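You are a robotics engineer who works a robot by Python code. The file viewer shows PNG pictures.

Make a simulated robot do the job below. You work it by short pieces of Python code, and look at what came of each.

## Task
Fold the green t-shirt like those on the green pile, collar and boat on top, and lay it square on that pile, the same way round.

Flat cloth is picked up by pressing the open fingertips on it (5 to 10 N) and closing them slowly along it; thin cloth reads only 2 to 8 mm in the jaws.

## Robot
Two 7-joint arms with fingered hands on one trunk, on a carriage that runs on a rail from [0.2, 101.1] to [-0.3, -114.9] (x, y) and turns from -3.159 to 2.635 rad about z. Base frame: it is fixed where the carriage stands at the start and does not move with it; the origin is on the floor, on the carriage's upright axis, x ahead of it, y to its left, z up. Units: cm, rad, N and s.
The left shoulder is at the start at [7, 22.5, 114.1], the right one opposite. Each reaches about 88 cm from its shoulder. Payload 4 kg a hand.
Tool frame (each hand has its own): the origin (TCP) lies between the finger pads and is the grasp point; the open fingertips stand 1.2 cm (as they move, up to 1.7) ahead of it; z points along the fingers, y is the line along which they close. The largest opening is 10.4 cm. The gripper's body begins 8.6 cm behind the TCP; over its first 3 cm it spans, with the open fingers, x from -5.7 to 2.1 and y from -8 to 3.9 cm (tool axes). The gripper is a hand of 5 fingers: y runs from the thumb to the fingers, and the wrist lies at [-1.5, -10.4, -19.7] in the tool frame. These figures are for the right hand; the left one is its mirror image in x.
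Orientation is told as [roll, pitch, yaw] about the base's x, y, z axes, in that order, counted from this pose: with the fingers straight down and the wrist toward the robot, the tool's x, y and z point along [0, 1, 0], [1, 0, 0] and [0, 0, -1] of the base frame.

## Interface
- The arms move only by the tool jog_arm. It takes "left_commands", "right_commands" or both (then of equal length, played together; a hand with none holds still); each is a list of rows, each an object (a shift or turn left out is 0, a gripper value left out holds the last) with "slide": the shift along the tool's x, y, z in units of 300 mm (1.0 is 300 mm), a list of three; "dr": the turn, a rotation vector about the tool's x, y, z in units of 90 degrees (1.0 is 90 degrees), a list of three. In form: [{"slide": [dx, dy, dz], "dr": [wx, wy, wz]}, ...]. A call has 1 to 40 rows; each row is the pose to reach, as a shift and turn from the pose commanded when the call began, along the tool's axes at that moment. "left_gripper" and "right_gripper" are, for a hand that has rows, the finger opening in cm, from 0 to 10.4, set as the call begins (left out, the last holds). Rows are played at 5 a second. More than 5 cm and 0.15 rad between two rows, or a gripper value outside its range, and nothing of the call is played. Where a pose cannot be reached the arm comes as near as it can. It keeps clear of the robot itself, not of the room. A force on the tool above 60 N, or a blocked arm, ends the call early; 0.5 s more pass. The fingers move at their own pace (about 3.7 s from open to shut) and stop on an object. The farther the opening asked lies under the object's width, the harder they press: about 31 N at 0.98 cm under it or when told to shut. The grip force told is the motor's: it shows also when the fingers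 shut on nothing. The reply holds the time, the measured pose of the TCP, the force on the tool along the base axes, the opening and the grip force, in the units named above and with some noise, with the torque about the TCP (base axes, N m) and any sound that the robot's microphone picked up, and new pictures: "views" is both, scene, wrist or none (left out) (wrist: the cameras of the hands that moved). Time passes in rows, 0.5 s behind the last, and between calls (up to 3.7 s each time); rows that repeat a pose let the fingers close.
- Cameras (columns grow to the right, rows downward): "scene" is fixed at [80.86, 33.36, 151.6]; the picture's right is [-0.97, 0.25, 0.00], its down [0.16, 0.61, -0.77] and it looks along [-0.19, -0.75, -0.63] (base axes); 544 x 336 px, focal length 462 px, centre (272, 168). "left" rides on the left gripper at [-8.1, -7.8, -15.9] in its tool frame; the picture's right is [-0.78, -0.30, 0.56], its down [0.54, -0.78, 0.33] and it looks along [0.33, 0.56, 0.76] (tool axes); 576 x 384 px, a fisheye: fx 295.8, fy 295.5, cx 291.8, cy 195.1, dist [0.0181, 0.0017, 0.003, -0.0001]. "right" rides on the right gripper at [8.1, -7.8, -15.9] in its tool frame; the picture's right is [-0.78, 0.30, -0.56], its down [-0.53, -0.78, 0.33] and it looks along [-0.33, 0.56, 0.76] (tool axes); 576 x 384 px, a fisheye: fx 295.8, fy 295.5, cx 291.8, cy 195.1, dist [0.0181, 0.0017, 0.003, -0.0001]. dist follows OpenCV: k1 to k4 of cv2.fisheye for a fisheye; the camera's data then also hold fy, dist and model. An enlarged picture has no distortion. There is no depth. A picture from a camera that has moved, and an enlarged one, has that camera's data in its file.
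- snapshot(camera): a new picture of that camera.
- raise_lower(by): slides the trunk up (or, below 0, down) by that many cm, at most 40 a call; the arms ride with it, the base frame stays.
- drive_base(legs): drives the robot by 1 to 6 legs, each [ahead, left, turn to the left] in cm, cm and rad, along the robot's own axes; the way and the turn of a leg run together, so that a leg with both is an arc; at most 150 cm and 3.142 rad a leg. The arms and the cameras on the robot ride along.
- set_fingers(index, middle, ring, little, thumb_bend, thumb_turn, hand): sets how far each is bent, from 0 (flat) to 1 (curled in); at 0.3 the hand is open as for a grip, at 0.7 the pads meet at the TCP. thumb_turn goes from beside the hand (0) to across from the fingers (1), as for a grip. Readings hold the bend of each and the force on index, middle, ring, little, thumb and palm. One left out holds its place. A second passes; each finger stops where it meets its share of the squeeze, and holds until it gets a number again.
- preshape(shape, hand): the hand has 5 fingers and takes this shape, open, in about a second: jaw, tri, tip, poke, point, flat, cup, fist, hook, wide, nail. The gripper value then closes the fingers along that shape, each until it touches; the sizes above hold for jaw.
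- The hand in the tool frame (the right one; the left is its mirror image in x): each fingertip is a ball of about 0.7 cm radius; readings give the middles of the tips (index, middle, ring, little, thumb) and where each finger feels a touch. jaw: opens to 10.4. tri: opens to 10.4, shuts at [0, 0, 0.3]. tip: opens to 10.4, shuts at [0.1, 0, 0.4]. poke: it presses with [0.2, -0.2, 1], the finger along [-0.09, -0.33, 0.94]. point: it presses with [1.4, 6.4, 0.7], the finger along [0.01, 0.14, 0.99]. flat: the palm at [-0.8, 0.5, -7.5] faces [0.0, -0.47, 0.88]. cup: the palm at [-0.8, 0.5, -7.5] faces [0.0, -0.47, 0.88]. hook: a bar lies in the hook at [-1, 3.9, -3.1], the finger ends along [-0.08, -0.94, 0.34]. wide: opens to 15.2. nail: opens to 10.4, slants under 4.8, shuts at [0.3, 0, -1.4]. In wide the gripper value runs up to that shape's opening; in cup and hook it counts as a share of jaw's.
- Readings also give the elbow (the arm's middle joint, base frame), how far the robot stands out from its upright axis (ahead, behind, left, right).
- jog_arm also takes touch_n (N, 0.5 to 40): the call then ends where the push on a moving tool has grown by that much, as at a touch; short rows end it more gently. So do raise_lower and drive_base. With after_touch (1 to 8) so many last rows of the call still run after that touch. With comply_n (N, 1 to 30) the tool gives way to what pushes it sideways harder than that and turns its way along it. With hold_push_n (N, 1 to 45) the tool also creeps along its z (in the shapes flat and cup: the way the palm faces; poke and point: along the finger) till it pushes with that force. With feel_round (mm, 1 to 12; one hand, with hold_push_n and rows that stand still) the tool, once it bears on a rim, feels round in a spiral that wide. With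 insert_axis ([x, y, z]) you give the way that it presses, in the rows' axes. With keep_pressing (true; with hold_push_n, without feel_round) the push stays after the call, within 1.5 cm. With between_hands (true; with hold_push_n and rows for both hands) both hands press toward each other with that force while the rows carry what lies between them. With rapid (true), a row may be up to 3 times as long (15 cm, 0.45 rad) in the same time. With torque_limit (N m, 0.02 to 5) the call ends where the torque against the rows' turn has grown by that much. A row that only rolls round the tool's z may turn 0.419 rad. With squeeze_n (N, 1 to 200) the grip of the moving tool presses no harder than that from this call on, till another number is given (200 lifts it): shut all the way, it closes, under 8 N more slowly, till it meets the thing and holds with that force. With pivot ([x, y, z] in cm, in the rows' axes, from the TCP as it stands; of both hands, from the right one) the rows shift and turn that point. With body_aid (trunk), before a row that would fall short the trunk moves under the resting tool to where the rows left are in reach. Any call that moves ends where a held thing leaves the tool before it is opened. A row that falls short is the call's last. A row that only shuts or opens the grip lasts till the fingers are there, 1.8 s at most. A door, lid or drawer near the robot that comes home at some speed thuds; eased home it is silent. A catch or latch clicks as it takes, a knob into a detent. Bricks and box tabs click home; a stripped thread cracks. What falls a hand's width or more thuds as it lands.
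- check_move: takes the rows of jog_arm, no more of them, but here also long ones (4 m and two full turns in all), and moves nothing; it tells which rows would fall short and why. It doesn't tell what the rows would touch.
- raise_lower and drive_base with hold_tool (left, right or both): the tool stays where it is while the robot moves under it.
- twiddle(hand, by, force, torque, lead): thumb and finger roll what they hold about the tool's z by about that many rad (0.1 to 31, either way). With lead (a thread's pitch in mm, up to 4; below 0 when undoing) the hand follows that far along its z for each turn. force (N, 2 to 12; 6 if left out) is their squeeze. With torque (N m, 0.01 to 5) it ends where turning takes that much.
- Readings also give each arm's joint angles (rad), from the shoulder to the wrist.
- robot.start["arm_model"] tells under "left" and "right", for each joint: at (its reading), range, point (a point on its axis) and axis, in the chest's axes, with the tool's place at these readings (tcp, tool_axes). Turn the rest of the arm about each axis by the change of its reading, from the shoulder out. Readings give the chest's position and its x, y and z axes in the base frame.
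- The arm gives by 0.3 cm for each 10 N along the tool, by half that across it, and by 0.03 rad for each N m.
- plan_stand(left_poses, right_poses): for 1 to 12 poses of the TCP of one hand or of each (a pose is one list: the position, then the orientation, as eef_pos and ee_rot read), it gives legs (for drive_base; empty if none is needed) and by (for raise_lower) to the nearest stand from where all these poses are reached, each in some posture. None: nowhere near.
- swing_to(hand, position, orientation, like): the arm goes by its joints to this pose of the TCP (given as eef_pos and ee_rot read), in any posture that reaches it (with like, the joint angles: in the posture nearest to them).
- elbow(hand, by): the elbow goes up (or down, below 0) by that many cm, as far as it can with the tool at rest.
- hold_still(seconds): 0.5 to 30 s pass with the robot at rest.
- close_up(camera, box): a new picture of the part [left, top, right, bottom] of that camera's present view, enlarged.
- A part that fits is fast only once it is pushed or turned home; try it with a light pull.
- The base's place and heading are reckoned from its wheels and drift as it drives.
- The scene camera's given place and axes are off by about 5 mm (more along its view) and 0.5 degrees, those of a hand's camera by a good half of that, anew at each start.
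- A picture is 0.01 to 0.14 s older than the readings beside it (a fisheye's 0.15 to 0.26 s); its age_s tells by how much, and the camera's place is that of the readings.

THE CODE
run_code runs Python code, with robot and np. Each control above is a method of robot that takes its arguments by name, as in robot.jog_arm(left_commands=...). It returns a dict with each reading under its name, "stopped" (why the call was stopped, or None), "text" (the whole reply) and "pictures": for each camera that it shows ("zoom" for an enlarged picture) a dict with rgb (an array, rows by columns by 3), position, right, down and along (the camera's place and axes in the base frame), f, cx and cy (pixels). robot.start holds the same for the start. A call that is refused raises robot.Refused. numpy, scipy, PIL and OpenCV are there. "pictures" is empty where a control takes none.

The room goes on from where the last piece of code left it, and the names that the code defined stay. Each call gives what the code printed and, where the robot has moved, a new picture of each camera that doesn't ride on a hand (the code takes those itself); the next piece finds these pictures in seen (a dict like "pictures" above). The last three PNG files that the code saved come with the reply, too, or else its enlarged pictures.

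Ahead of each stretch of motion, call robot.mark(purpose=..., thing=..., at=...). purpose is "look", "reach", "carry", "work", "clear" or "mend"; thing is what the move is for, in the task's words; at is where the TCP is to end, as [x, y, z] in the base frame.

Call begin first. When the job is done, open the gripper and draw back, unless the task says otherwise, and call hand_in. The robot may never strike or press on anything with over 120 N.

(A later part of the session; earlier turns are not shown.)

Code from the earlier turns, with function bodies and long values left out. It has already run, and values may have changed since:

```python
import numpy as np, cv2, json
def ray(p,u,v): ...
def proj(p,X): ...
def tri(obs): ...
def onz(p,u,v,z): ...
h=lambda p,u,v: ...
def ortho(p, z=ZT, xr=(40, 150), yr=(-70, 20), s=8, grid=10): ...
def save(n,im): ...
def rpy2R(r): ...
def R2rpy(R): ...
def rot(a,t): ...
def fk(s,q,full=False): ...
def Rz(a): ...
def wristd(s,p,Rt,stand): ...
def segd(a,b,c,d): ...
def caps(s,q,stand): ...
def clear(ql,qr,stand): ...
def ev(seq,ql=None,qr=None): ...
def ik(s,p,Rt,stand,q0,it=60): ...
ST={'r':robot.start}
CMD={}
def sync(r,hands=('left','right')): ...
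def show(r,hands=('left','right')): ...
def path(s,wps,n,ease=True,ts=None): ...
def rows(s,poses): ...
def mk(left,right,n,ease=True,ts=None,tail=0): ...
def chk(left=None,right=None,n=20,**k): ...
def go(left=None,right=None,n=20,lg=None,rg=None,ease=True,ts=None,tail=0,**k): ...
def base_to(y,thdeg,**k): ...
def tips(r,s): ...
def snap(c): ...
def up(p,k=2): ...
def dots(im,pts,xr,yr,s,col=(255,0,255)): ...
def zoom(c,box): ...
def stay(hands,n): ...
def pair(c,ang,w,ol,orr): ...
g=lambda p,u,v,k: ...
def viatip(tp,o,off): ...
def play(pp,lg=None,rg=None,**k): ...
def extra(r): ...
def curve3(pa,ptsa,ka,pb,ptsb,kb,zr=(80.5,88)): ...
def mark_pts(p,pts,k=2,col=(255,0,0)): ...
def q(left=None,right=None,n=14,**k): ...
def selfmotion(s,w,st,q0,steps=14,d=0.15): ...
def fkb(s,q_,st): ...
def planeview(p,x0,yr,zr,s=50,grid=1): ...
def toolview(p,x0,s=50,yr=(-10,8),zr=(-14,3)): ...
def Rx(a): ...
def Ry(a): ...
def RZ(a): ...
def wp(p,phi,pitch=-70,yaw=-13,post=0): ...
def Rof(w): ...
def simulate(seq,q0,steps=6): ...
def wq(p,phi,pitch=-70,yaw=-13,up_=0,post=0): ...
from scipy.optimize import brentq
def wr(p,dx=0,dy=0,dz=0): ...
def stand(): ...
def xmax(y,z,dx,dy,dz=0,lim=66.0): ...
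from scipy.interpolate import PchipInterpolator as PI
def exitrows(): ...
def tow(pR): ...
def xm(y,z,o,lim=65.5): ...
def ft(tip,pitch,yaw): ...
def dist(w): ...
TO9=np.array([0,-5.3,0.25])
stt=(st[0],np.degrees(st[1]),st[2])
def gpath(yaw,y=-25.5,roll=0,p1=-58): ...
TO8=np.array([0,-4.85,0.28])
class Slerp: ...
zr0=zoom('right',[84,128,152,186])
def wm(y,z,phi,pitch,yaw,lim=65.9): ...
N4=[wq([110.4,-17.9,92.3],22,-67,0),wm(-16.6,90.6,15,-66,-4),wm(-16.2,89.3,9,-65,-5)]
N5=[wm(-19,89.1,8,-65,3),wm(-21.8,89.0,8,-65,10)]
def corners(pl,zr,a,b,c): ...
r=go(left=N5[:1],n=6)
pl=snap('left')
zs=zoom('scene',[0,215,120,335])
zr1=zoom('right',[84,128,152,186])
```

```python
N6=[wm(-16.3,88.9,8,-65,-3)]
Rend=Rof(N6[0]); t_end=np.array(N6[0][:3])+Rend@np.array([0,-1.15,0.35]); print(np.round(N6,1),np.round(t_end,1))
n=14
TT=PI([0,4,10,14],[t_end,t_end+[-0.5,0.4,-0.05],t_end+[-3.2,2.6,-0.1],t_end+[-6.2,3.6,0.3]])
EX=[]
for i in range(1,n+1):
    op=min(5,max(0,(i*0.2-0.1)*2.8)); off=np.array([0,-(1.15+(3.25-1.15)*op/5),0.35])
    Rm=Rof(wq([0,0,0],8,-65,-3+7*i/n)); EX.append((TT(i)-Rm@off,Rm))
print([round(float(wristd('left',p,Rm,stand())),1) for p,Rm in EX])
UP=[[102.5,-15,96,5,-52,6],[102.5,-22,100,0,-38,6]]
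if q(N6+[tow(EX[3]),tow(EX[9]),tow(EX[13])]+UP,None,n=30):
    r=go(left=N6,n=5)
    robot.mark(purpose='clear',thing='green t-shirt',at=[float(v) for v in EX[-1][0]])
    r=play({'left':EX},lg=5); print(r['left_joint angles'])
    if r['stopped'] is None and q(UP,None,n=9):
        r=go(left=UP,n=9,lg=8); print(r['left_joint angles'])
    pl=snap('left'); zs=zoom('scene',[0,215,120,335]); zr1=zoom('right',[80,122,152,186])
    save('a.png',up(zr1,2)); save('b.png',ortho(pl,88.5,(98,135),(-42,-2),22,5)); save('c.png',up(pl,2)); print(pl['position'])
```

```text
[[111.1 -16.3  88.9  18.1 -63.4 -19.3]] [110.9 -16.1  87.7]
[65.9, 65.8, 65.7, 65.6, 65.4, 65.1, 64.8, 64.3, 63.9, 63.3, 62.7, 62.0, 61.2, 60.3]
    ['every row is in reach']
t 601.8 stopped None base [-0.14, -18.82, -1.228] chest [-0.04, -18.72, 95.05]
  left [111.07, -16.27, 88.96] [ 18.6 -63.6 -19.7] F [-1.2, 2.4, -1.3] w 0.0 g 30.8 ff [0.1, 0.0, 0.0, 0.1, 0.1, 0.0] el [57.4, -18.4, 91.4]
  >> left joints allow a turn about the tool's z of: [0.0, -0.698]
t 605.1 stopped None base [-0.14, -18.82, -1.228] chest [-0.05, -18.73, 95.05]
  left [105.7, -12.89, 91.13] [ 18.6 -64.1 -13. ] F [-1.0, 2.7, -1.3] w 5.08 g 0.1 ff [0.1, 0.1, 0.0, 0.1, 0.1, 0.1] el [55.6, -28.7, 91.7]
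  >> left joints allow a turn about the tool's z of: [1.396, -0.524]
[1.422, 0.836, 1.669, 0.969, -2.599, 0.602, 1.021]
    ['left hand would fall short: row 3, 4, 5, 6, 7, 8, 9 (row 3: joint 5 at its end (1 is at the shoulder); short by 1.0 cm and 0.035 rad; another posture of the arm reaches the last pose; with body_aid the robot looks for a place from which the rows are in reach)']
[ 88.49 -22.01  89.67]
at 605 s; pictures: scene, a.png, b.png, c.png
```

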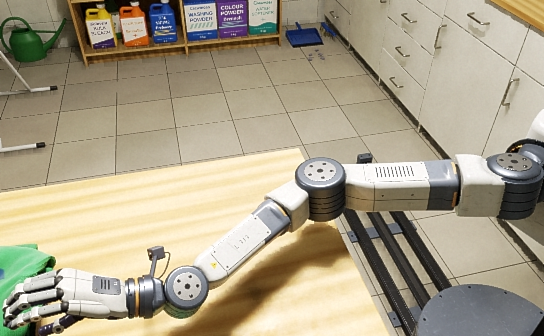

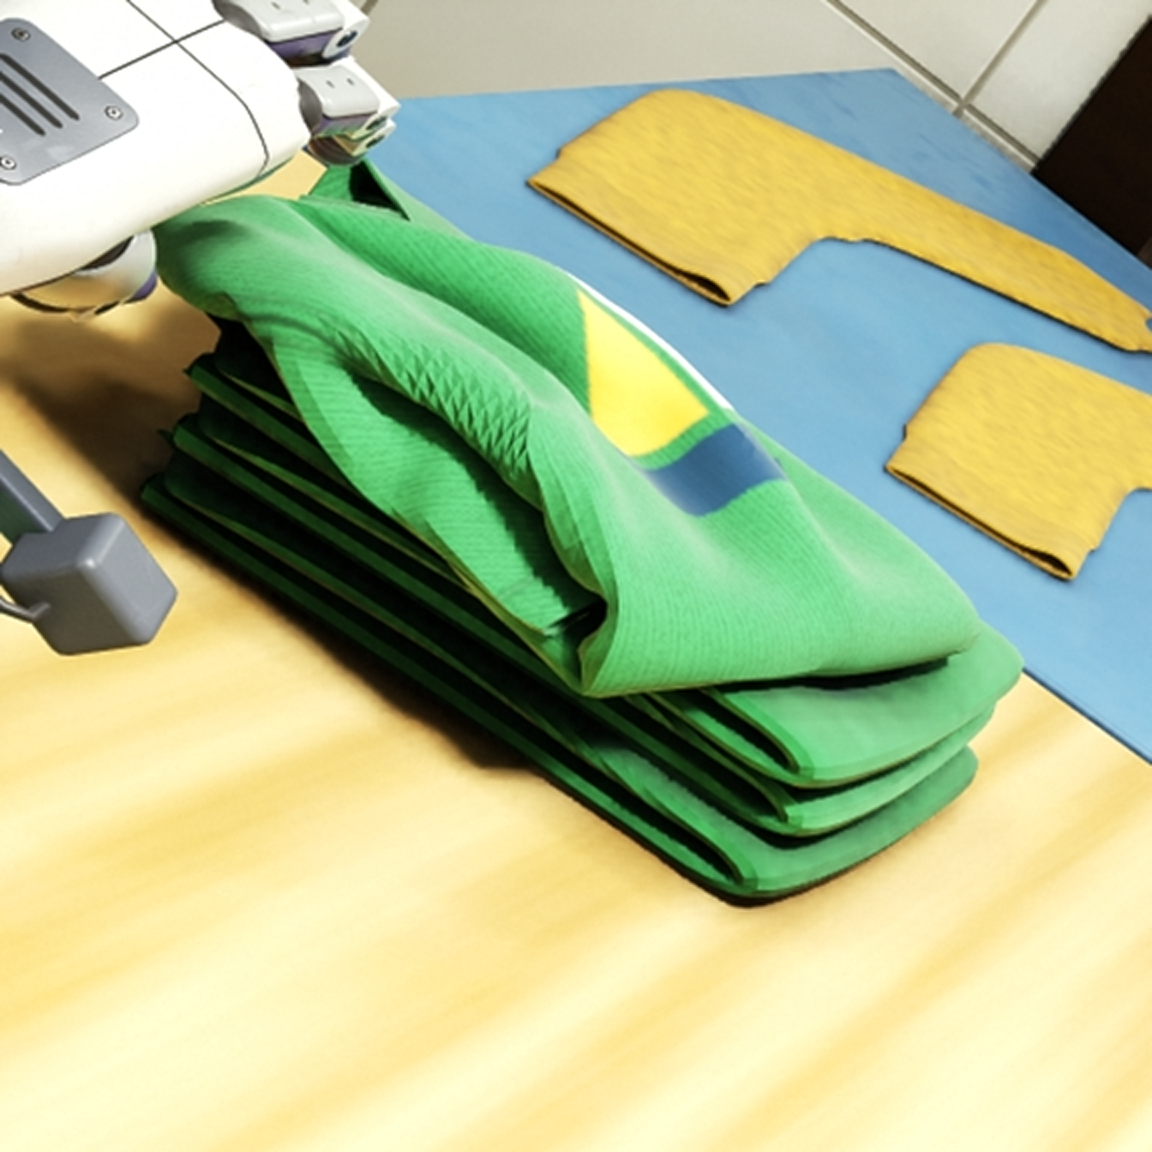

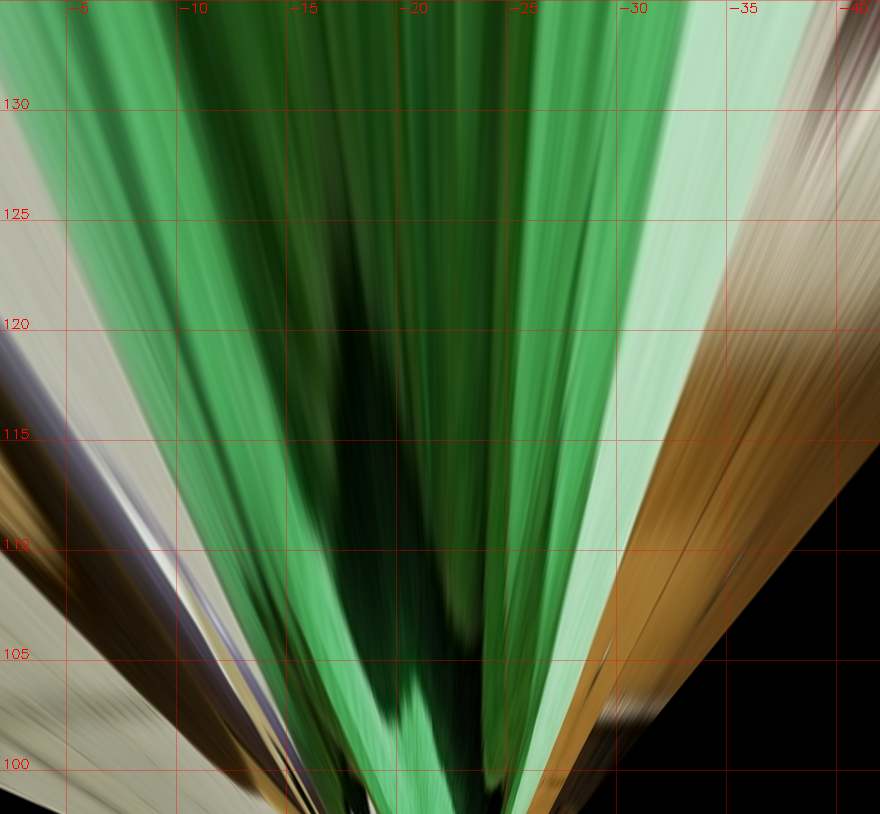

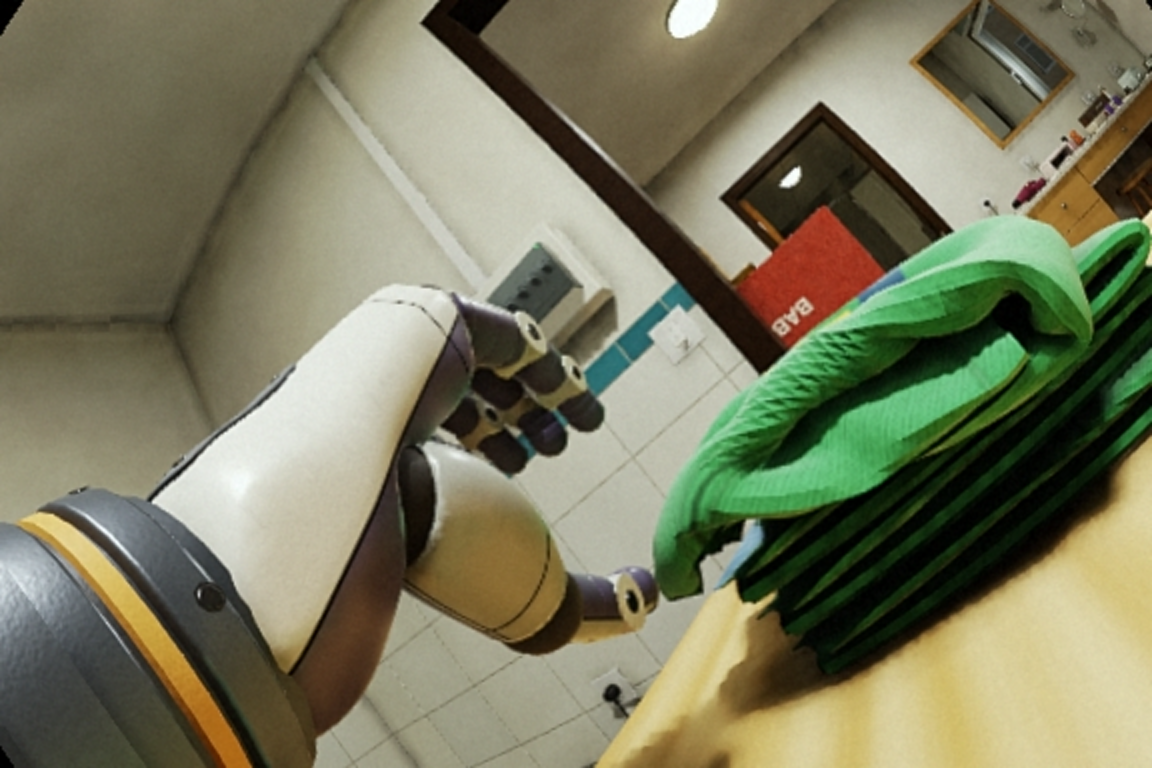

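```python
zr1b=zoom('right',[84,128,152,186])
print(tri([g(pl,1088,340,2),g(zr1,587,693,2)]), tri([g(pl,1088,340,2),g(zs,149,135,1)]))
qn=np.array(ST['r']['left_joint angles']); cur=tow(CMD['left'])
for yaw in [0,5]:
    B0=[102.8,-14.5,92,0,-60,yaw+3]
    st2=(-30.3,stt[1],stt[2]); B0b=list(B0); B0b[1]-=11.5
    seq=[(cur,stt),(B0,stt),(B0b,st2),([float(v) for v in viatip([102.5,-26,83.5],(0,-58,yaw),TO9)],st2),([float(v) for v in viatip([107.1,-26.2,83.2],(0,-58,yaw),TO9)],st2),([107.4,-26.2,88,0,-62,yaw],st2),([109,-30,89,0,-65,yaw+7],st2),([110.9,-33,88.8,0,-65,yaw+14],st2)]
    simulate(seq,qn,steps=6)
    print(q([B0],None,n=6))
save('b.png',up(zs,2))
```

```text
(array([104.94, -27.25,  85.76]), [0.35, 0.35]) (array([106.  , -27.96,  85.33]), [0.26, 0.26])
[102.8 -14.5  92. ] (-18.82, np.float64(-70.35921724206509), 95.01) [ 1.29  0.72  1.5   1.18 -2.84  0.59  1.65] [np.float64(0.05), np.float64(0.01)]
[102.8 -26.   92. ] (-30.3, np.float64(-70.35921724206509), 95.01) [ 1.29  0.72  1.5   1.18 -2.84  0.59  1.65] [np.float64(0.05), np.float64(0.01)]
[105.1 -26.   88.1] (-30.3, np.float64(-70.35921724206509), 95.01) [ 1.17  0.81  1.53  1.01 -2.77  0.55  1.67] [np.float64(0.02), np.float64(0.0)]
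[109.7 -26.2  87.8] (-30.3, np.float64(-70.35921724206509), 95.01) [ 1.14  1.    1.46  0.59 -2.55  0.34  1.52] [np.float64(0.01), np.float64(0.0)]
[107.4 -26.2  88. ] (-30.3, np.float64(-70.35921724206509), 95.01) [ 1.07  0.88  1.5   0.82 -2.46  0.43  1.5 ] [np.float64(0.01), np.float64(0.0)]
[109 -30  89] (-30.3, np.float64(-70.35921724206509), 95.01) [ 0.95  0.89  1.19  0.68 -1.59  0.06  0.96] [np.float64(0.01), np.float64(0.0)]
[110.9 -33.   88.8] (-30.3, np.float64(-70.35921724206509), 95.01) [ 1.4   1.03  1.98  0.17 -1.14  0.44 -0.68] [np.float64(0.1), np.float64(0.0)]
    ['every row is in reach']
True
[102.8 -14.5  92. ] (-18.82, np.float64(-70.35921724206509), 95.01) [ 1.61  0.69  1.66  1.18 -2.81  0.54  1.17] [np.float64(0.01), np.float64(0.0)]
[102.8 -26.   92. ] (-30.3, np.float64(-70.35921724206509), 95.01) [ 1.61  0.69  1.66  1.18 -2.81  0.54  1.17] [np.float64(0.01), np.float64(0.0)]
[105.1 -25.8  88.1] (-30.3, np.float64(-70.35921724206509), 95.01) [ 1.53  0.79  1.74  1.02 -2.79  0.54  1.16] [np.float64(0.0), np.float64(0.0)]
[109.7 -26.   87.8] (-30.3, np.float64(-70.35921724206509), 95.01) [ 1.42  0.97  1.72  0.61 -2.57  0.32  1.02] [np.float64(0.01), np.float64(0.0)]
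[107.4 -26.2  88. ] (-30.3, np.float64(-70.35921724206509), 95.01) [ 1.4   0.86  1.72  0.84 -2.5   0.46  1.02] [np.float64(0.01), np.float64(0.0)]
[109 -30  89] (-30.3, np.float64(-70.35921724206509), 95.01) [ 1.36  0.84  1.67  0.65 -1.66  0.29  0.22] [np.float64(0.0), np.float64(0.0)]
[110.9 -33.   88.8] (-30.3, np.float64(-70.35921724206509), 95.01) [ 1.44  1.01  2.16  0.17 -1.21  0.52 -0.84] [np.float64(0.64), np.float64(0.01)]
    ['every row is in reach']
True
at 605 s; pictures: scene, b.png
```

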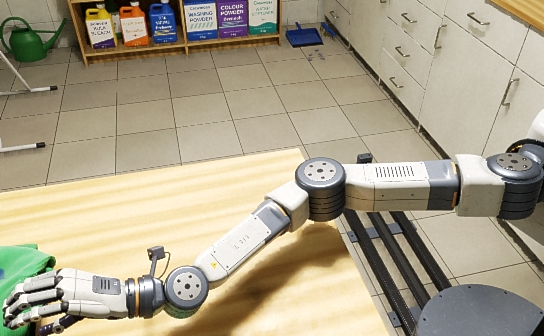

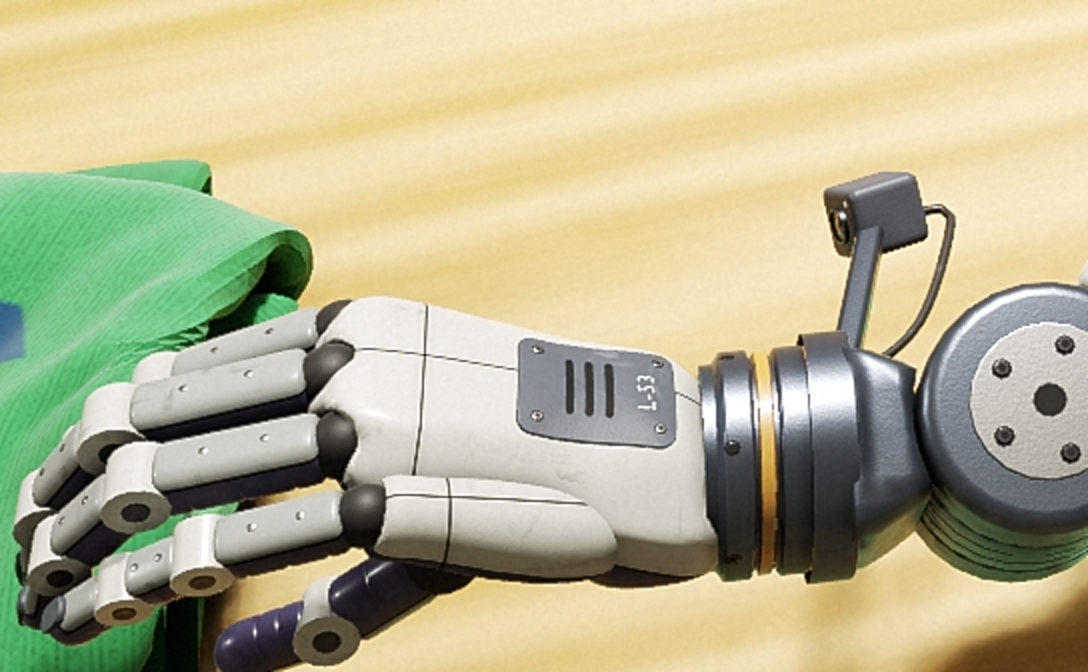

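```python
robot.mark(purpose='reach',thing='green t-shirt',at=[107.5,-26.3,88])
B0=[[103.2,-14.5,91.5,0,-60,8]]
if q(B0,None,n=6):
    r=go(left=B0,n=6,lg=9)
    r=base_to(-30.3,-70.4); print(stand())
    B1=[[float(v) for v in viatip([102.6,-26,83.5],(0,-58,6),TO9)]]
    if r['stopped'] is None and r['left_elbow'][2]>90 and q(B1,None,n=5):
        r=go(left=B1,n=5); print(tips(r,'left')[4],r['left_joint angles'])
    pl=snap('left'); zs=zoom('scene',[0,215,120,335])
    save('a.png',planeview(pl,106,(-38,-12),(79,95),s=40)); save('b.png',up(zs,2)); save('c.png',up(pl,2)); print(pl['position'])
```

```text
['every row is in reach']
t 606.7 stopped None base [-0.14, -18.82, -1.228] chest [-0.05, -18.72, 95.12]
  left [103.22, -14.49, 91.55] [  0.  -59.8   7.9] F [-1.1, 2.6, -0.8] w 9.03 g 0.0 ff [0.1, 0.0, 0.0, 0.0, 0.0, 0.1] el [53.9, -33.1, 95.8]
  >> left joints allow a turn about the tool's z of: [1.745, -1.745]
t 608.5 stopped None base [-0.21, -29.98, -1.223] chest [-0.1, -29.96, 95.12]
  left [103.17, -25.5, 91.54] [  0.1 -59.8   8. ] F [-1.1, 2.6, -0.8] w 9.03 g 0.1 ff [0.1, 0.0, 0.1, 0.1, 0.1, 0.0] el [53.9, -44.2, 95.8]
  right [22.78, -71.29, 130.03] [ -5.9 -41.8   6. ] F [0.5, 0.5, -1.0] w 1.15 g 0.1 ff [0.0, 0.0, 0.0, 0.0, 0.1, 0.1] el [-22.0, -54.2, 127.5]
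(-29.98, -1.223, 95.12)
    ['every row is in reach']
t 609.9 stopped None base [-0.21, -30.0, -1.223] chest [-0.1, -30.0, 95.12]
  left [105.17, -25.71, 88.16] [  0.3 -58.3   5.9] F [-1.3, 2.4, -1.1] w 9.03 g 0.1 ff [0.0, 0.1, 0.0, 0.1, 0.0, 0.0] el [55.0, -41.8, 93.8]
  >> left joints allow a turn about the tool's z of: [1.396, -1.571]
[102.61461445 -26.002992    83.49576798] [1.527, 0.78, 1.738, 1.009, -2.742, 0.506, 1.112]
[ 88.44 -35.66  89.96]
at 610 s; pictures: scene, a.png, b.png, c.png
```

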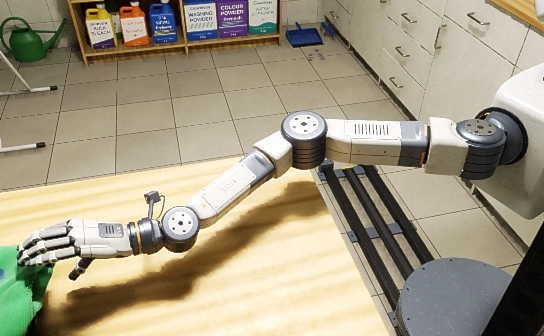

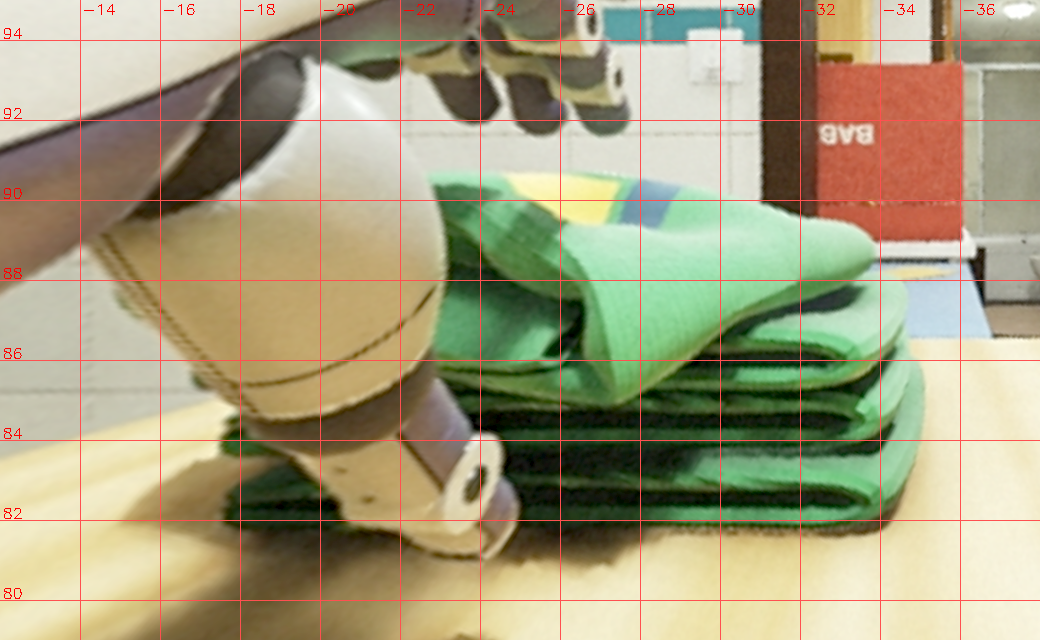

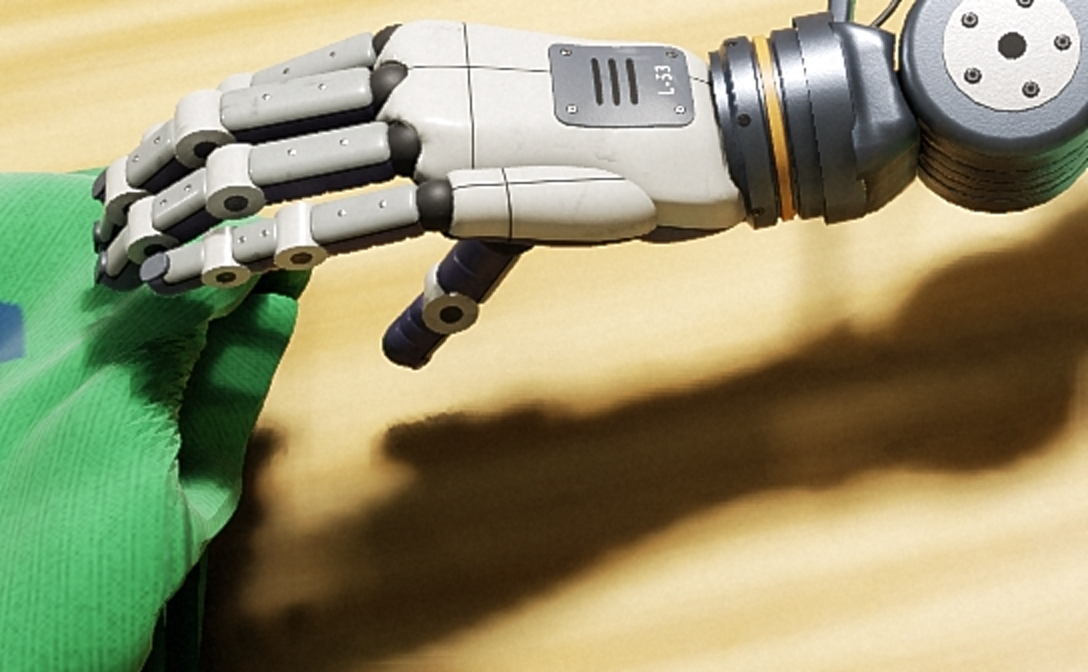

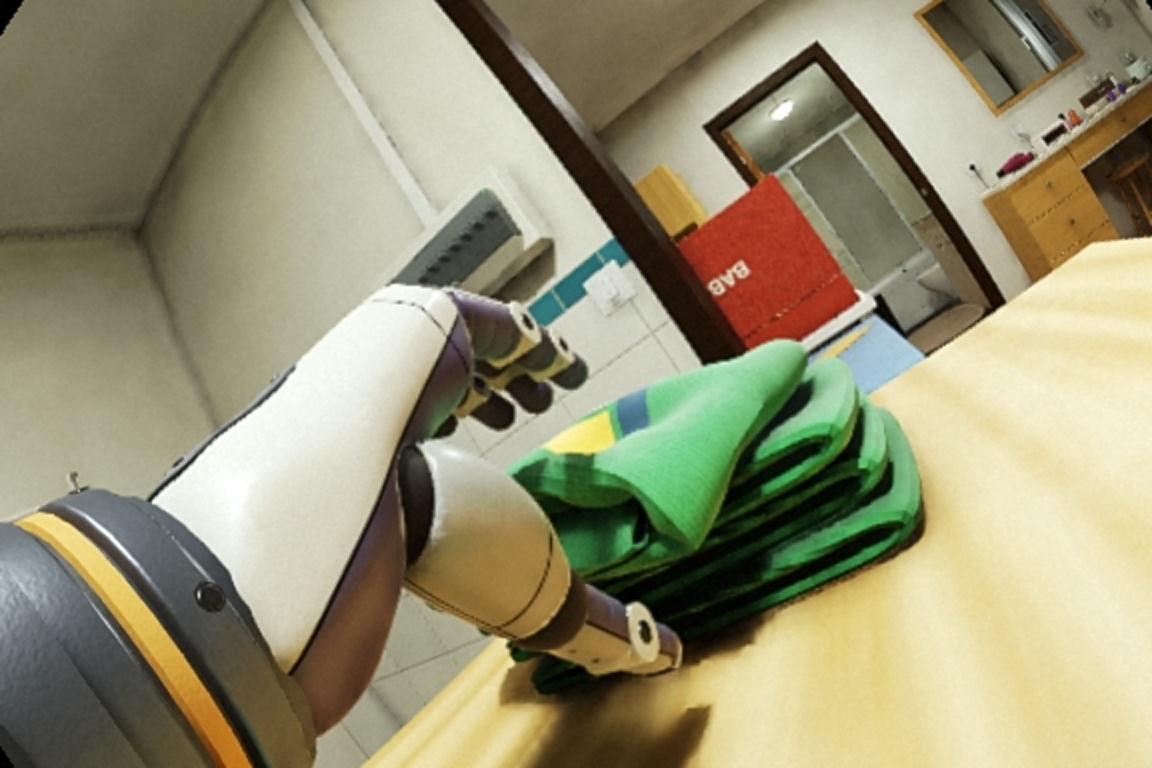

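```python
o=(0,-58,6)
H1=[[float(v) for v in viatip([105.0,-26.6,83.1],o,(TO8+TO9)/2)],[float(v) for v in viatip([107.2,-26.9,83.2],o,TO8)]]
H2=[[float(v) for v in viatip([107.35,-26.9,87.0],(0,-60,5),np.array([0,-1.15,0.35]))]]
if q(H1+H2,None,n=20):
    r=go(left=H1,n=6,lg=8.3)
    if r['stopped'] is None:
        r=go(left=H2,n=14,lg=0,tail=4,ease=False); print(tips(r,'left'),r['left_joint angles'])
    pl=snap('left'); zr0=zoom('right',[60,112,135,172]); zs=zoom('scene',[0,215,120,335])
    save('a.png',up(zs,2)); save('b.png',up(zr0,2)); save('c.png',up(pl,2)); print(pl['position'])
```

```text
['every row is in reach']
t 611.4 stopped None base [-0.21, -30.0, -1.223] chest [-0.11, -30.01, 95.12]
  left [109.51, -26.69, 87.49] [  0.3 -58.2   5.9] F [-1.1, 2.4, -0.9] w 8.33 g 0.0 ff [0.0, 0.0, 0.0, 0.0, 0.1, 0.1] el [56.5, -36.4, 91.6]
  >> left joints allow a turn about the tool's z of: [0.698, 0.0]
t 615.4 stopped None base [-0.21, -30.0, -1.225] chest [-0.15, -30.02, 95.12]
  left [107.64, -26.97, 88.3] [  0.1 -60.    5. ] F [0.1, 3.1, 1.9] w 0.0 g 31.5 ff [0.0, 0.0, 0.0, 0.0, 0.1, 0.0] el [55.7, -39.4, 92.1]
  >> left_mean force: [-0.33, 2.99, 0.85]
  >> right_mean force: [0.78, 0.21, -1.01]
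  >> left joints allow a turn about the tool's z of: [1.222, -0.175]
[[108.58563109 -27.49871227  88.72935437]
 [108.40343635 -25.71783131  88.71016889]
 [107.51509154 -24.03955592  88.31718642]
 [106.34210809 -22.83952072  89.05895819]
 [107.37734957 -27.06243122  87.09307365]] [1.44, 0.852, 1.716, 0.813, -2.571, 0.415, 1.037]
[ 90.68 -36.6   89.58]
at 616 s; pictures: scene, a.png, b.png, c.png
```

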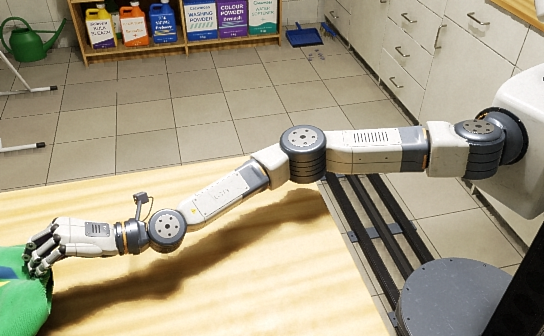

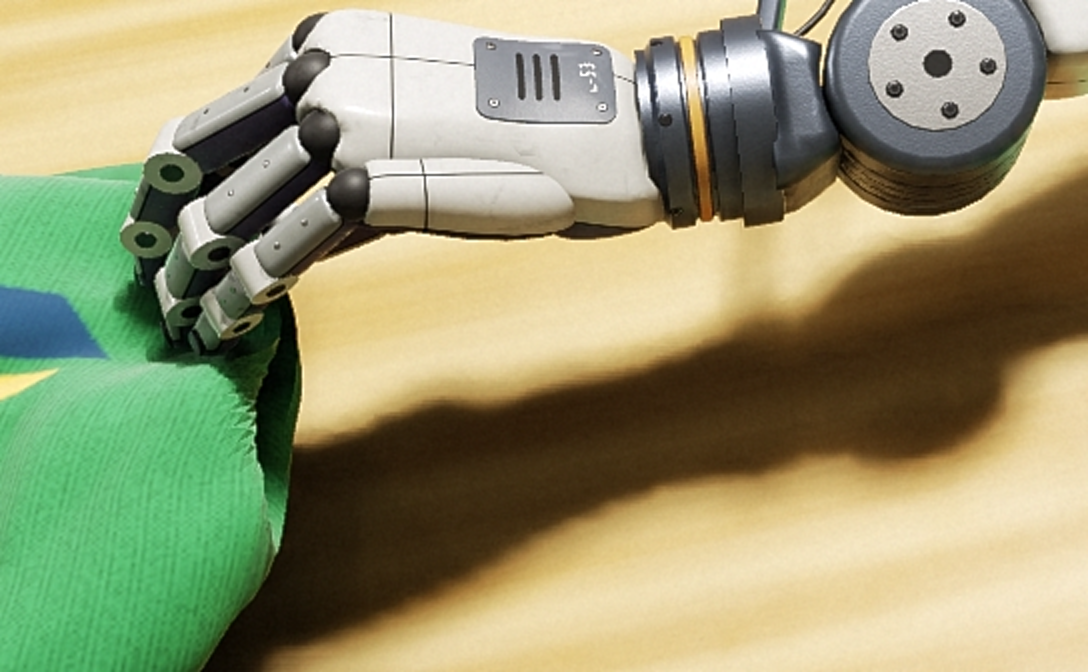

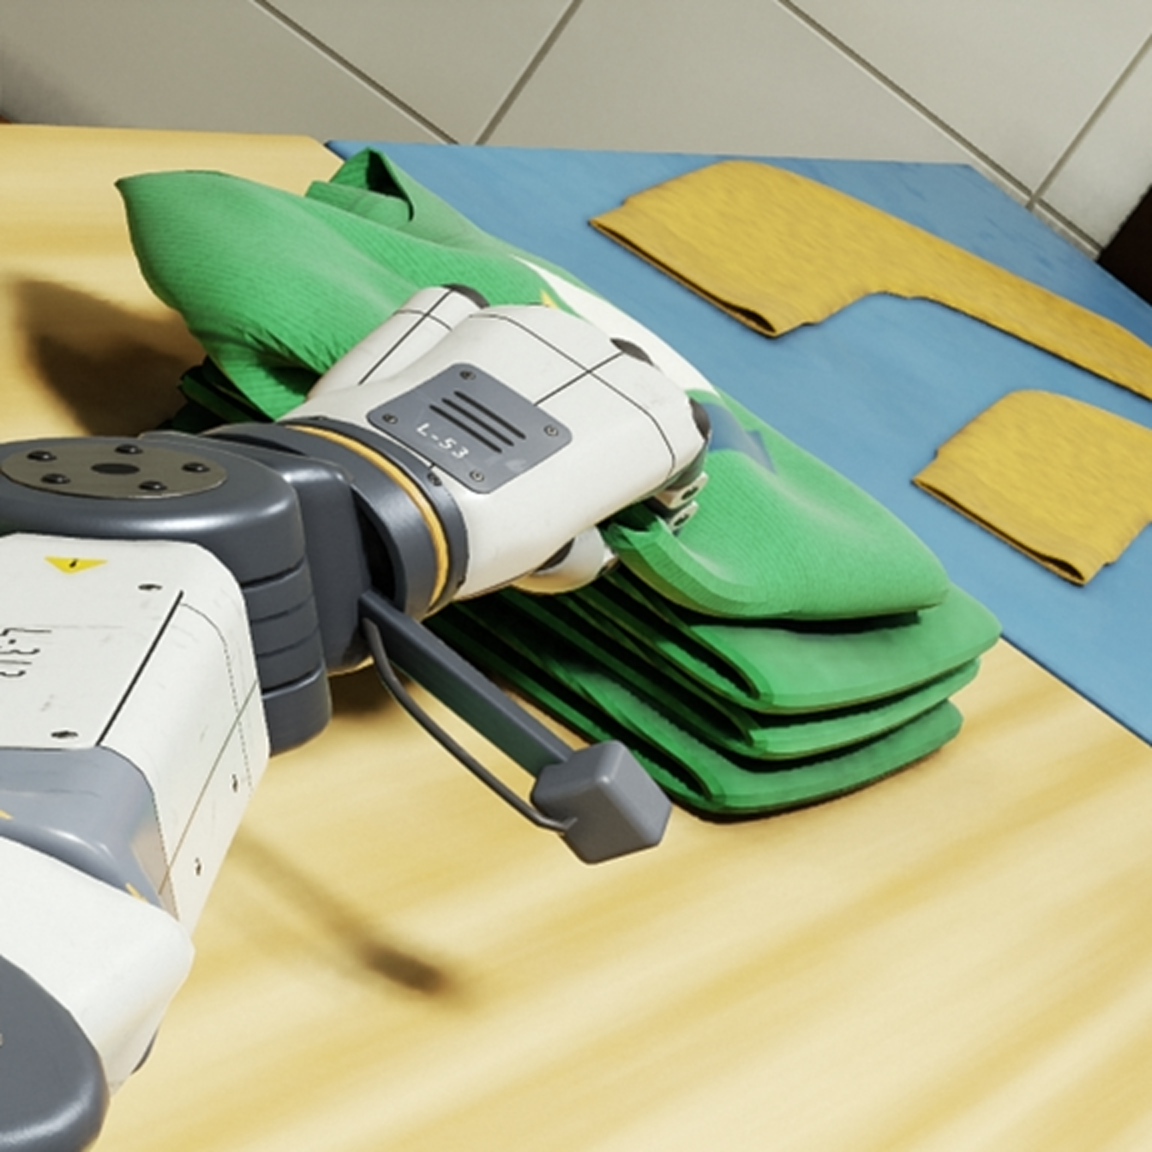

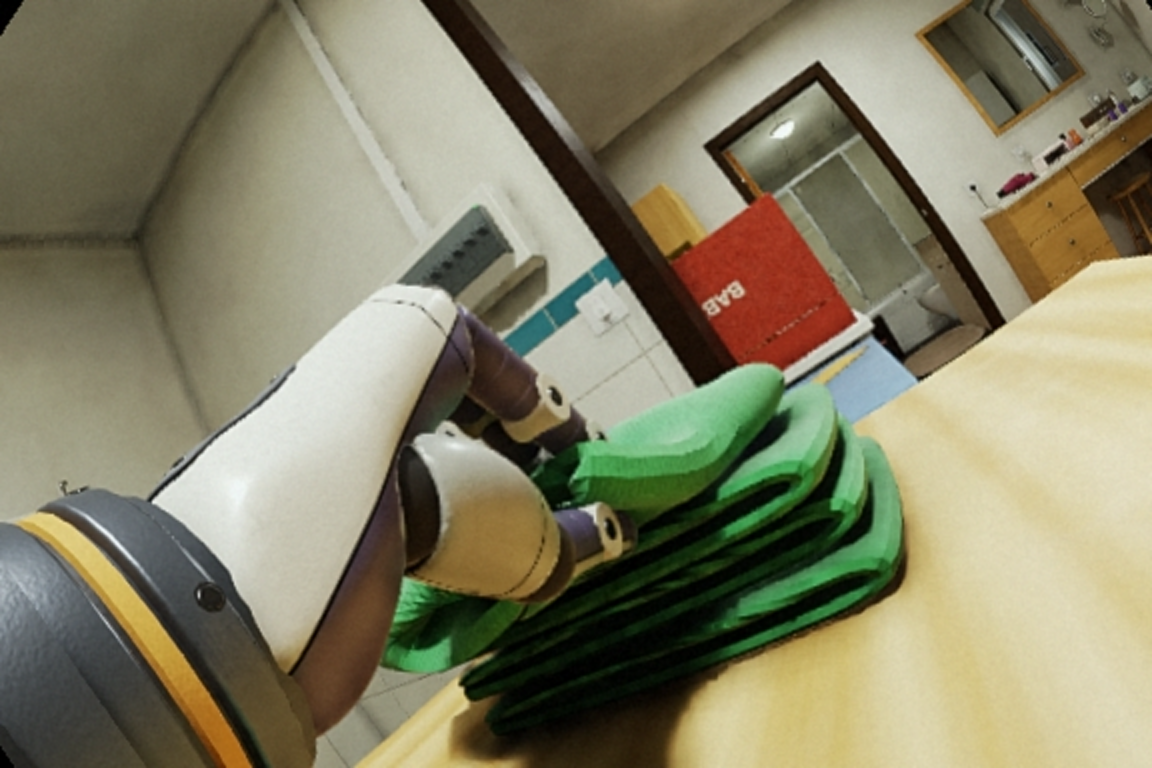

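```python
robot.mark(purpose='carry',thing='green t-shirt',at=[111.2,-31.3,89])
V1=[[108.0,-27.7,89.1,0,-66,6],[109.4,-29.2,89.3,0,-70,9]]
V2=[wm(-31.3,89.1,0,-69,12)]
print(np.round(V2,1))
if q(V1+V2,None,n=14):
    r=go(left=V1,n=8); print(r['left_joint angles'])
    pl=snap('left'); zr1=zoom('right',[60,112,135,172]); zs=zoom('scene',[0,215,120,335])
    save('a.png',up(zs,2)); save('b.png',up(zr1,2)); save('c.png',up(pl,2)); print(pl['position'])
```

```text
[[110.6 -31.3  89.1   0.  -69.   12. ]]
    ['every row is in reach']
t 618.0 stopped None base [-0.21, -30.0, -1.223] chest [-0.11, -30.01, 95.12]
  left [109.4, -29.23, 89.32] [  0.5 -69.9   8.5] F [-1.7, 2.6, -0.8] w 0.0 g 30.5 ff [0.1, 0.0, 0.0, 0.1, 0.1, 0.0] el [56.1, -37.3, 90.4]
  >> left joints allow a turn about the tool's z of: [1.222, -0.524]
[1.344, 0.906, 1.761, 0.56, -1.737, 0.429, 0.236]
[ 93.19 -39.97  87.54]
at 618 s; pictures: scene, a.png, b.png, c.png
```

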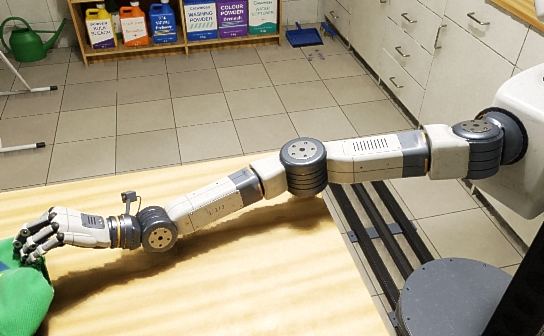

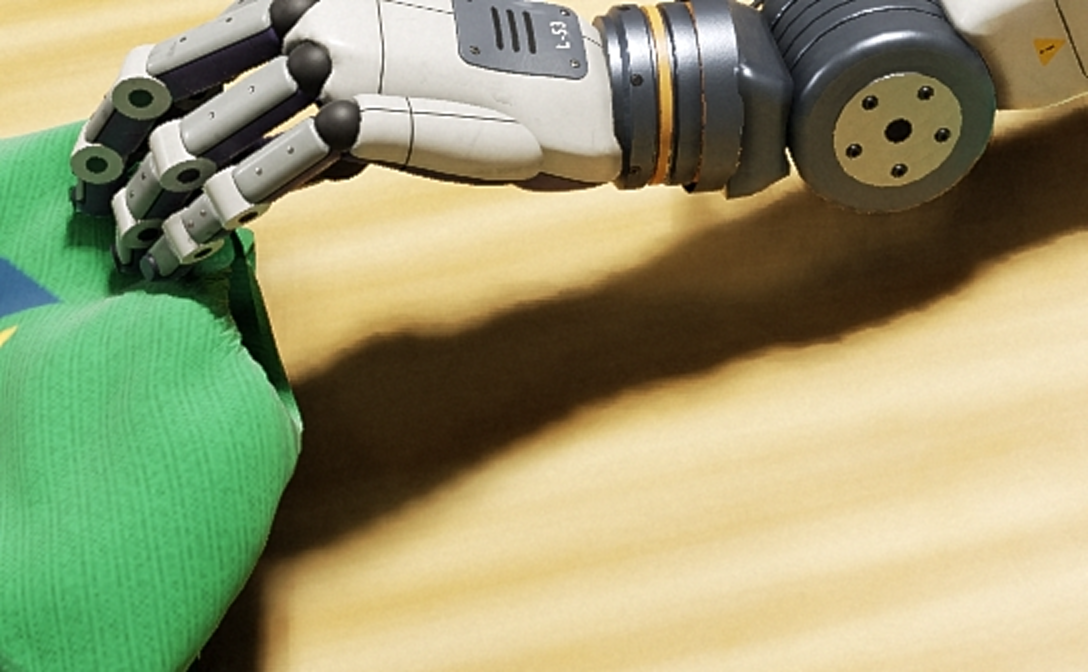

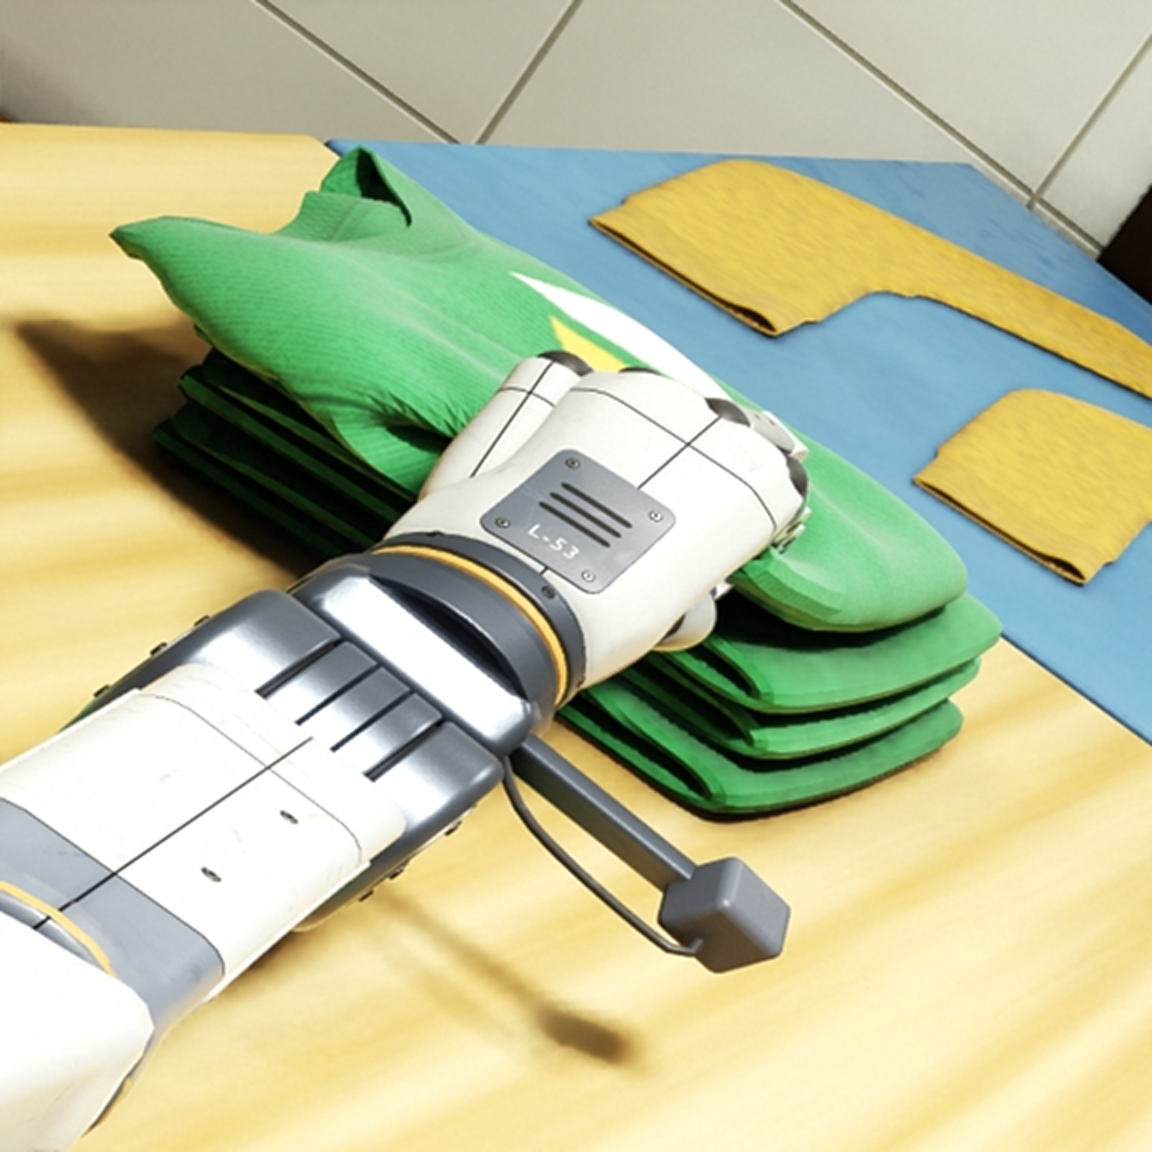

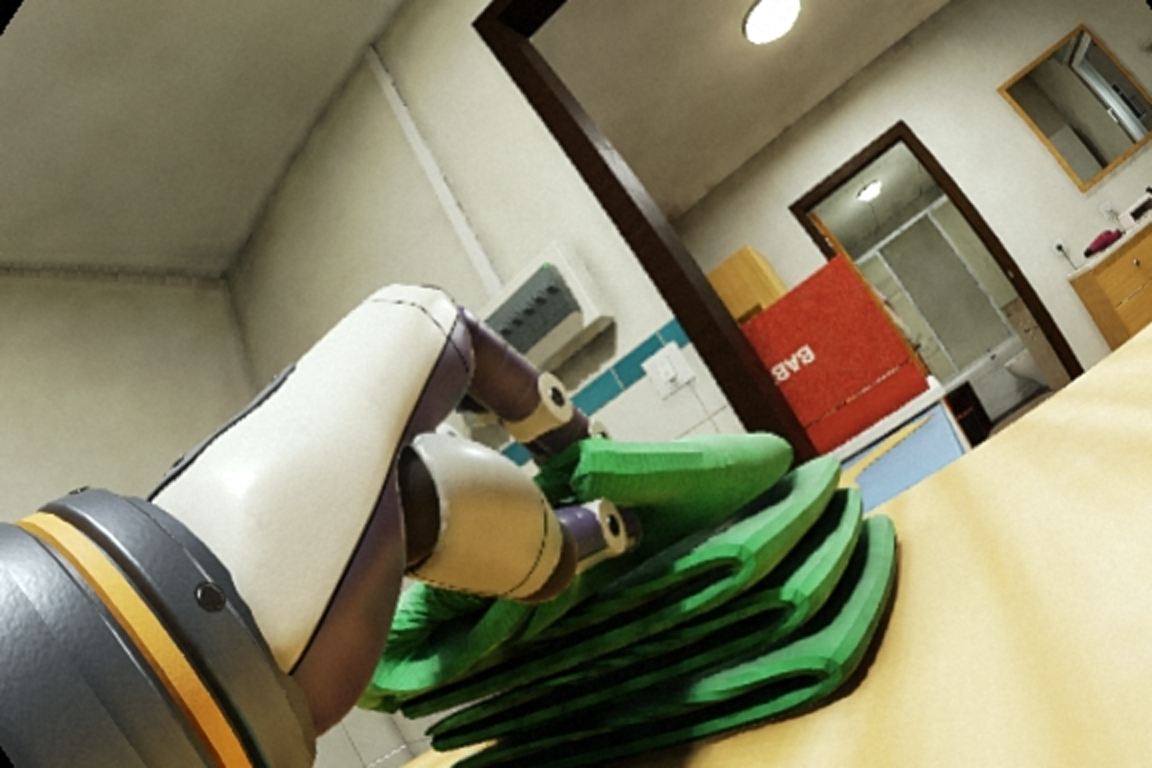

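```python
print('armpit',tri([g(zs,300,430,2),g(zr1,325,410,2)]))
print('far fold',tri([g(pl,792,455,2),g(zr1,968,580,2)]),'pile far',tri([g(pl,838,462,2),g(zr1,1001,628,2)]))
for nm,u,v,z in [('collar near',112,234,88),('collar far',360,147,89.8),('sail tip',510,272,90.3)]:
    print(nm,np.round(onz(*g(zr1,u,v,2),z),1))
print('near fold',tri([g(pl,582,455,2),g(zr1,735,575,2)]))
save('a.png',ortho(zr1,88.5,(98,135),(-42,-2),22,5))
```

```text
armpit (array([104.25, -19.46,  88.01]), [0.12, 0.12])
far fold (array([125.7 , -30.95,  87.27]), [0.31, 0.31]) pile far (array([127.66, -32.51,  85.55]), [0.42, 0.42])
collar near [105.7 -11.6  88. ]
collar far [119.   -9.3  89.8]
sail tip [116.5 -16.1  90.3]
near fold (array([107.24, -30.49,  90.25]), [0.47, 0.47])
at 618 s; pictures: a.png
```

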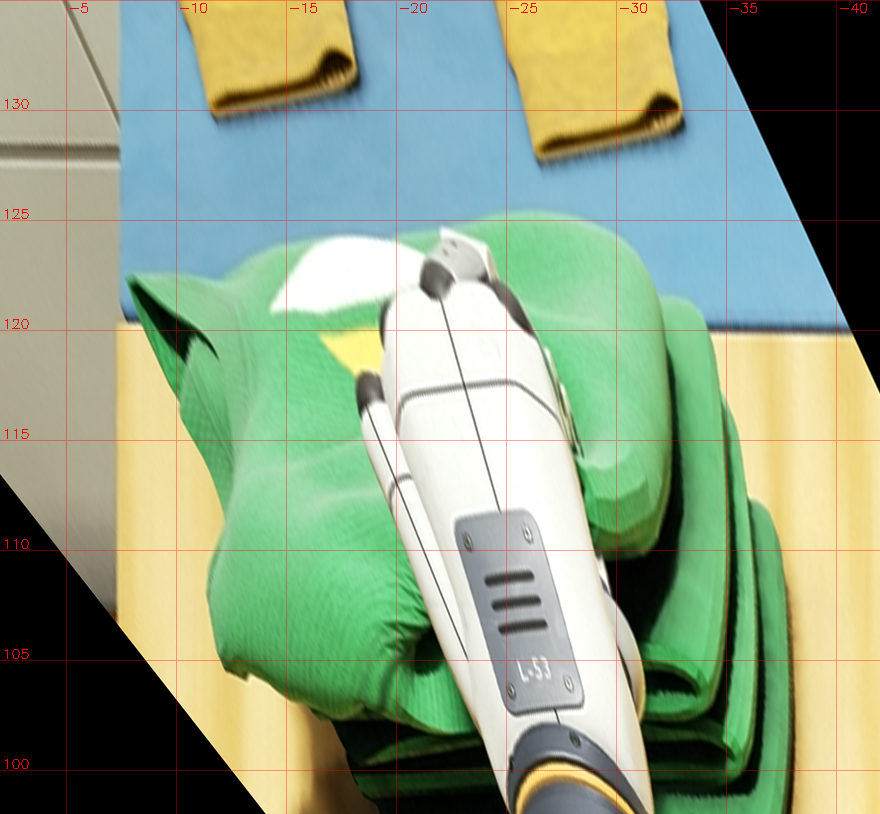

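```python
V2=[wm(-30.9,89.0,0,-68,7,lim=65.95)]
print(np.round(V2,1))
if q(V2,None,n=6):
    r=go(left=V2,n=7); print(r['left_joint angles'], tips(r,'left')[4])
    pl=snap('left'); zr1=zoom('right',[60,112,135,172]); zs=zoom('scene',[0,215,120,335])
    save('a.png',up(zs,2)); save('b.png',up(zr1,2)); save('c.png',up(pl,2)); print(pl['position'])
```

```text
[[111.1 -30.9  89.    0.  -68.    7. ]]
    ['every row is in reach']
t 620.1 stopped None base [-0.21, -30.0, -1.225] chest [-0.11, -29.98, 95.12]
  left [111.04, -30.91, 89.07] [  0.1 -68.    6.9] F [-1.6, 3.0, -1.1] w 0.0 g 31.4 ff [0.0, 0.0, 0.0, 0.0, 0.0, 0.0] el [57.1, -32.6, 91.1]
  >> left joints allow a turn about the tool's z of: [0.698, 0.0]
[1.347, 1.049, 1.913, 0.243, -1.578, 0.408, -0.113] [111.04009808 -31.17103623  87.84245771]
[ 94.41 -41.12  87.89]
at 621 s; pictures: scene, a.png, b.png, c.png
```

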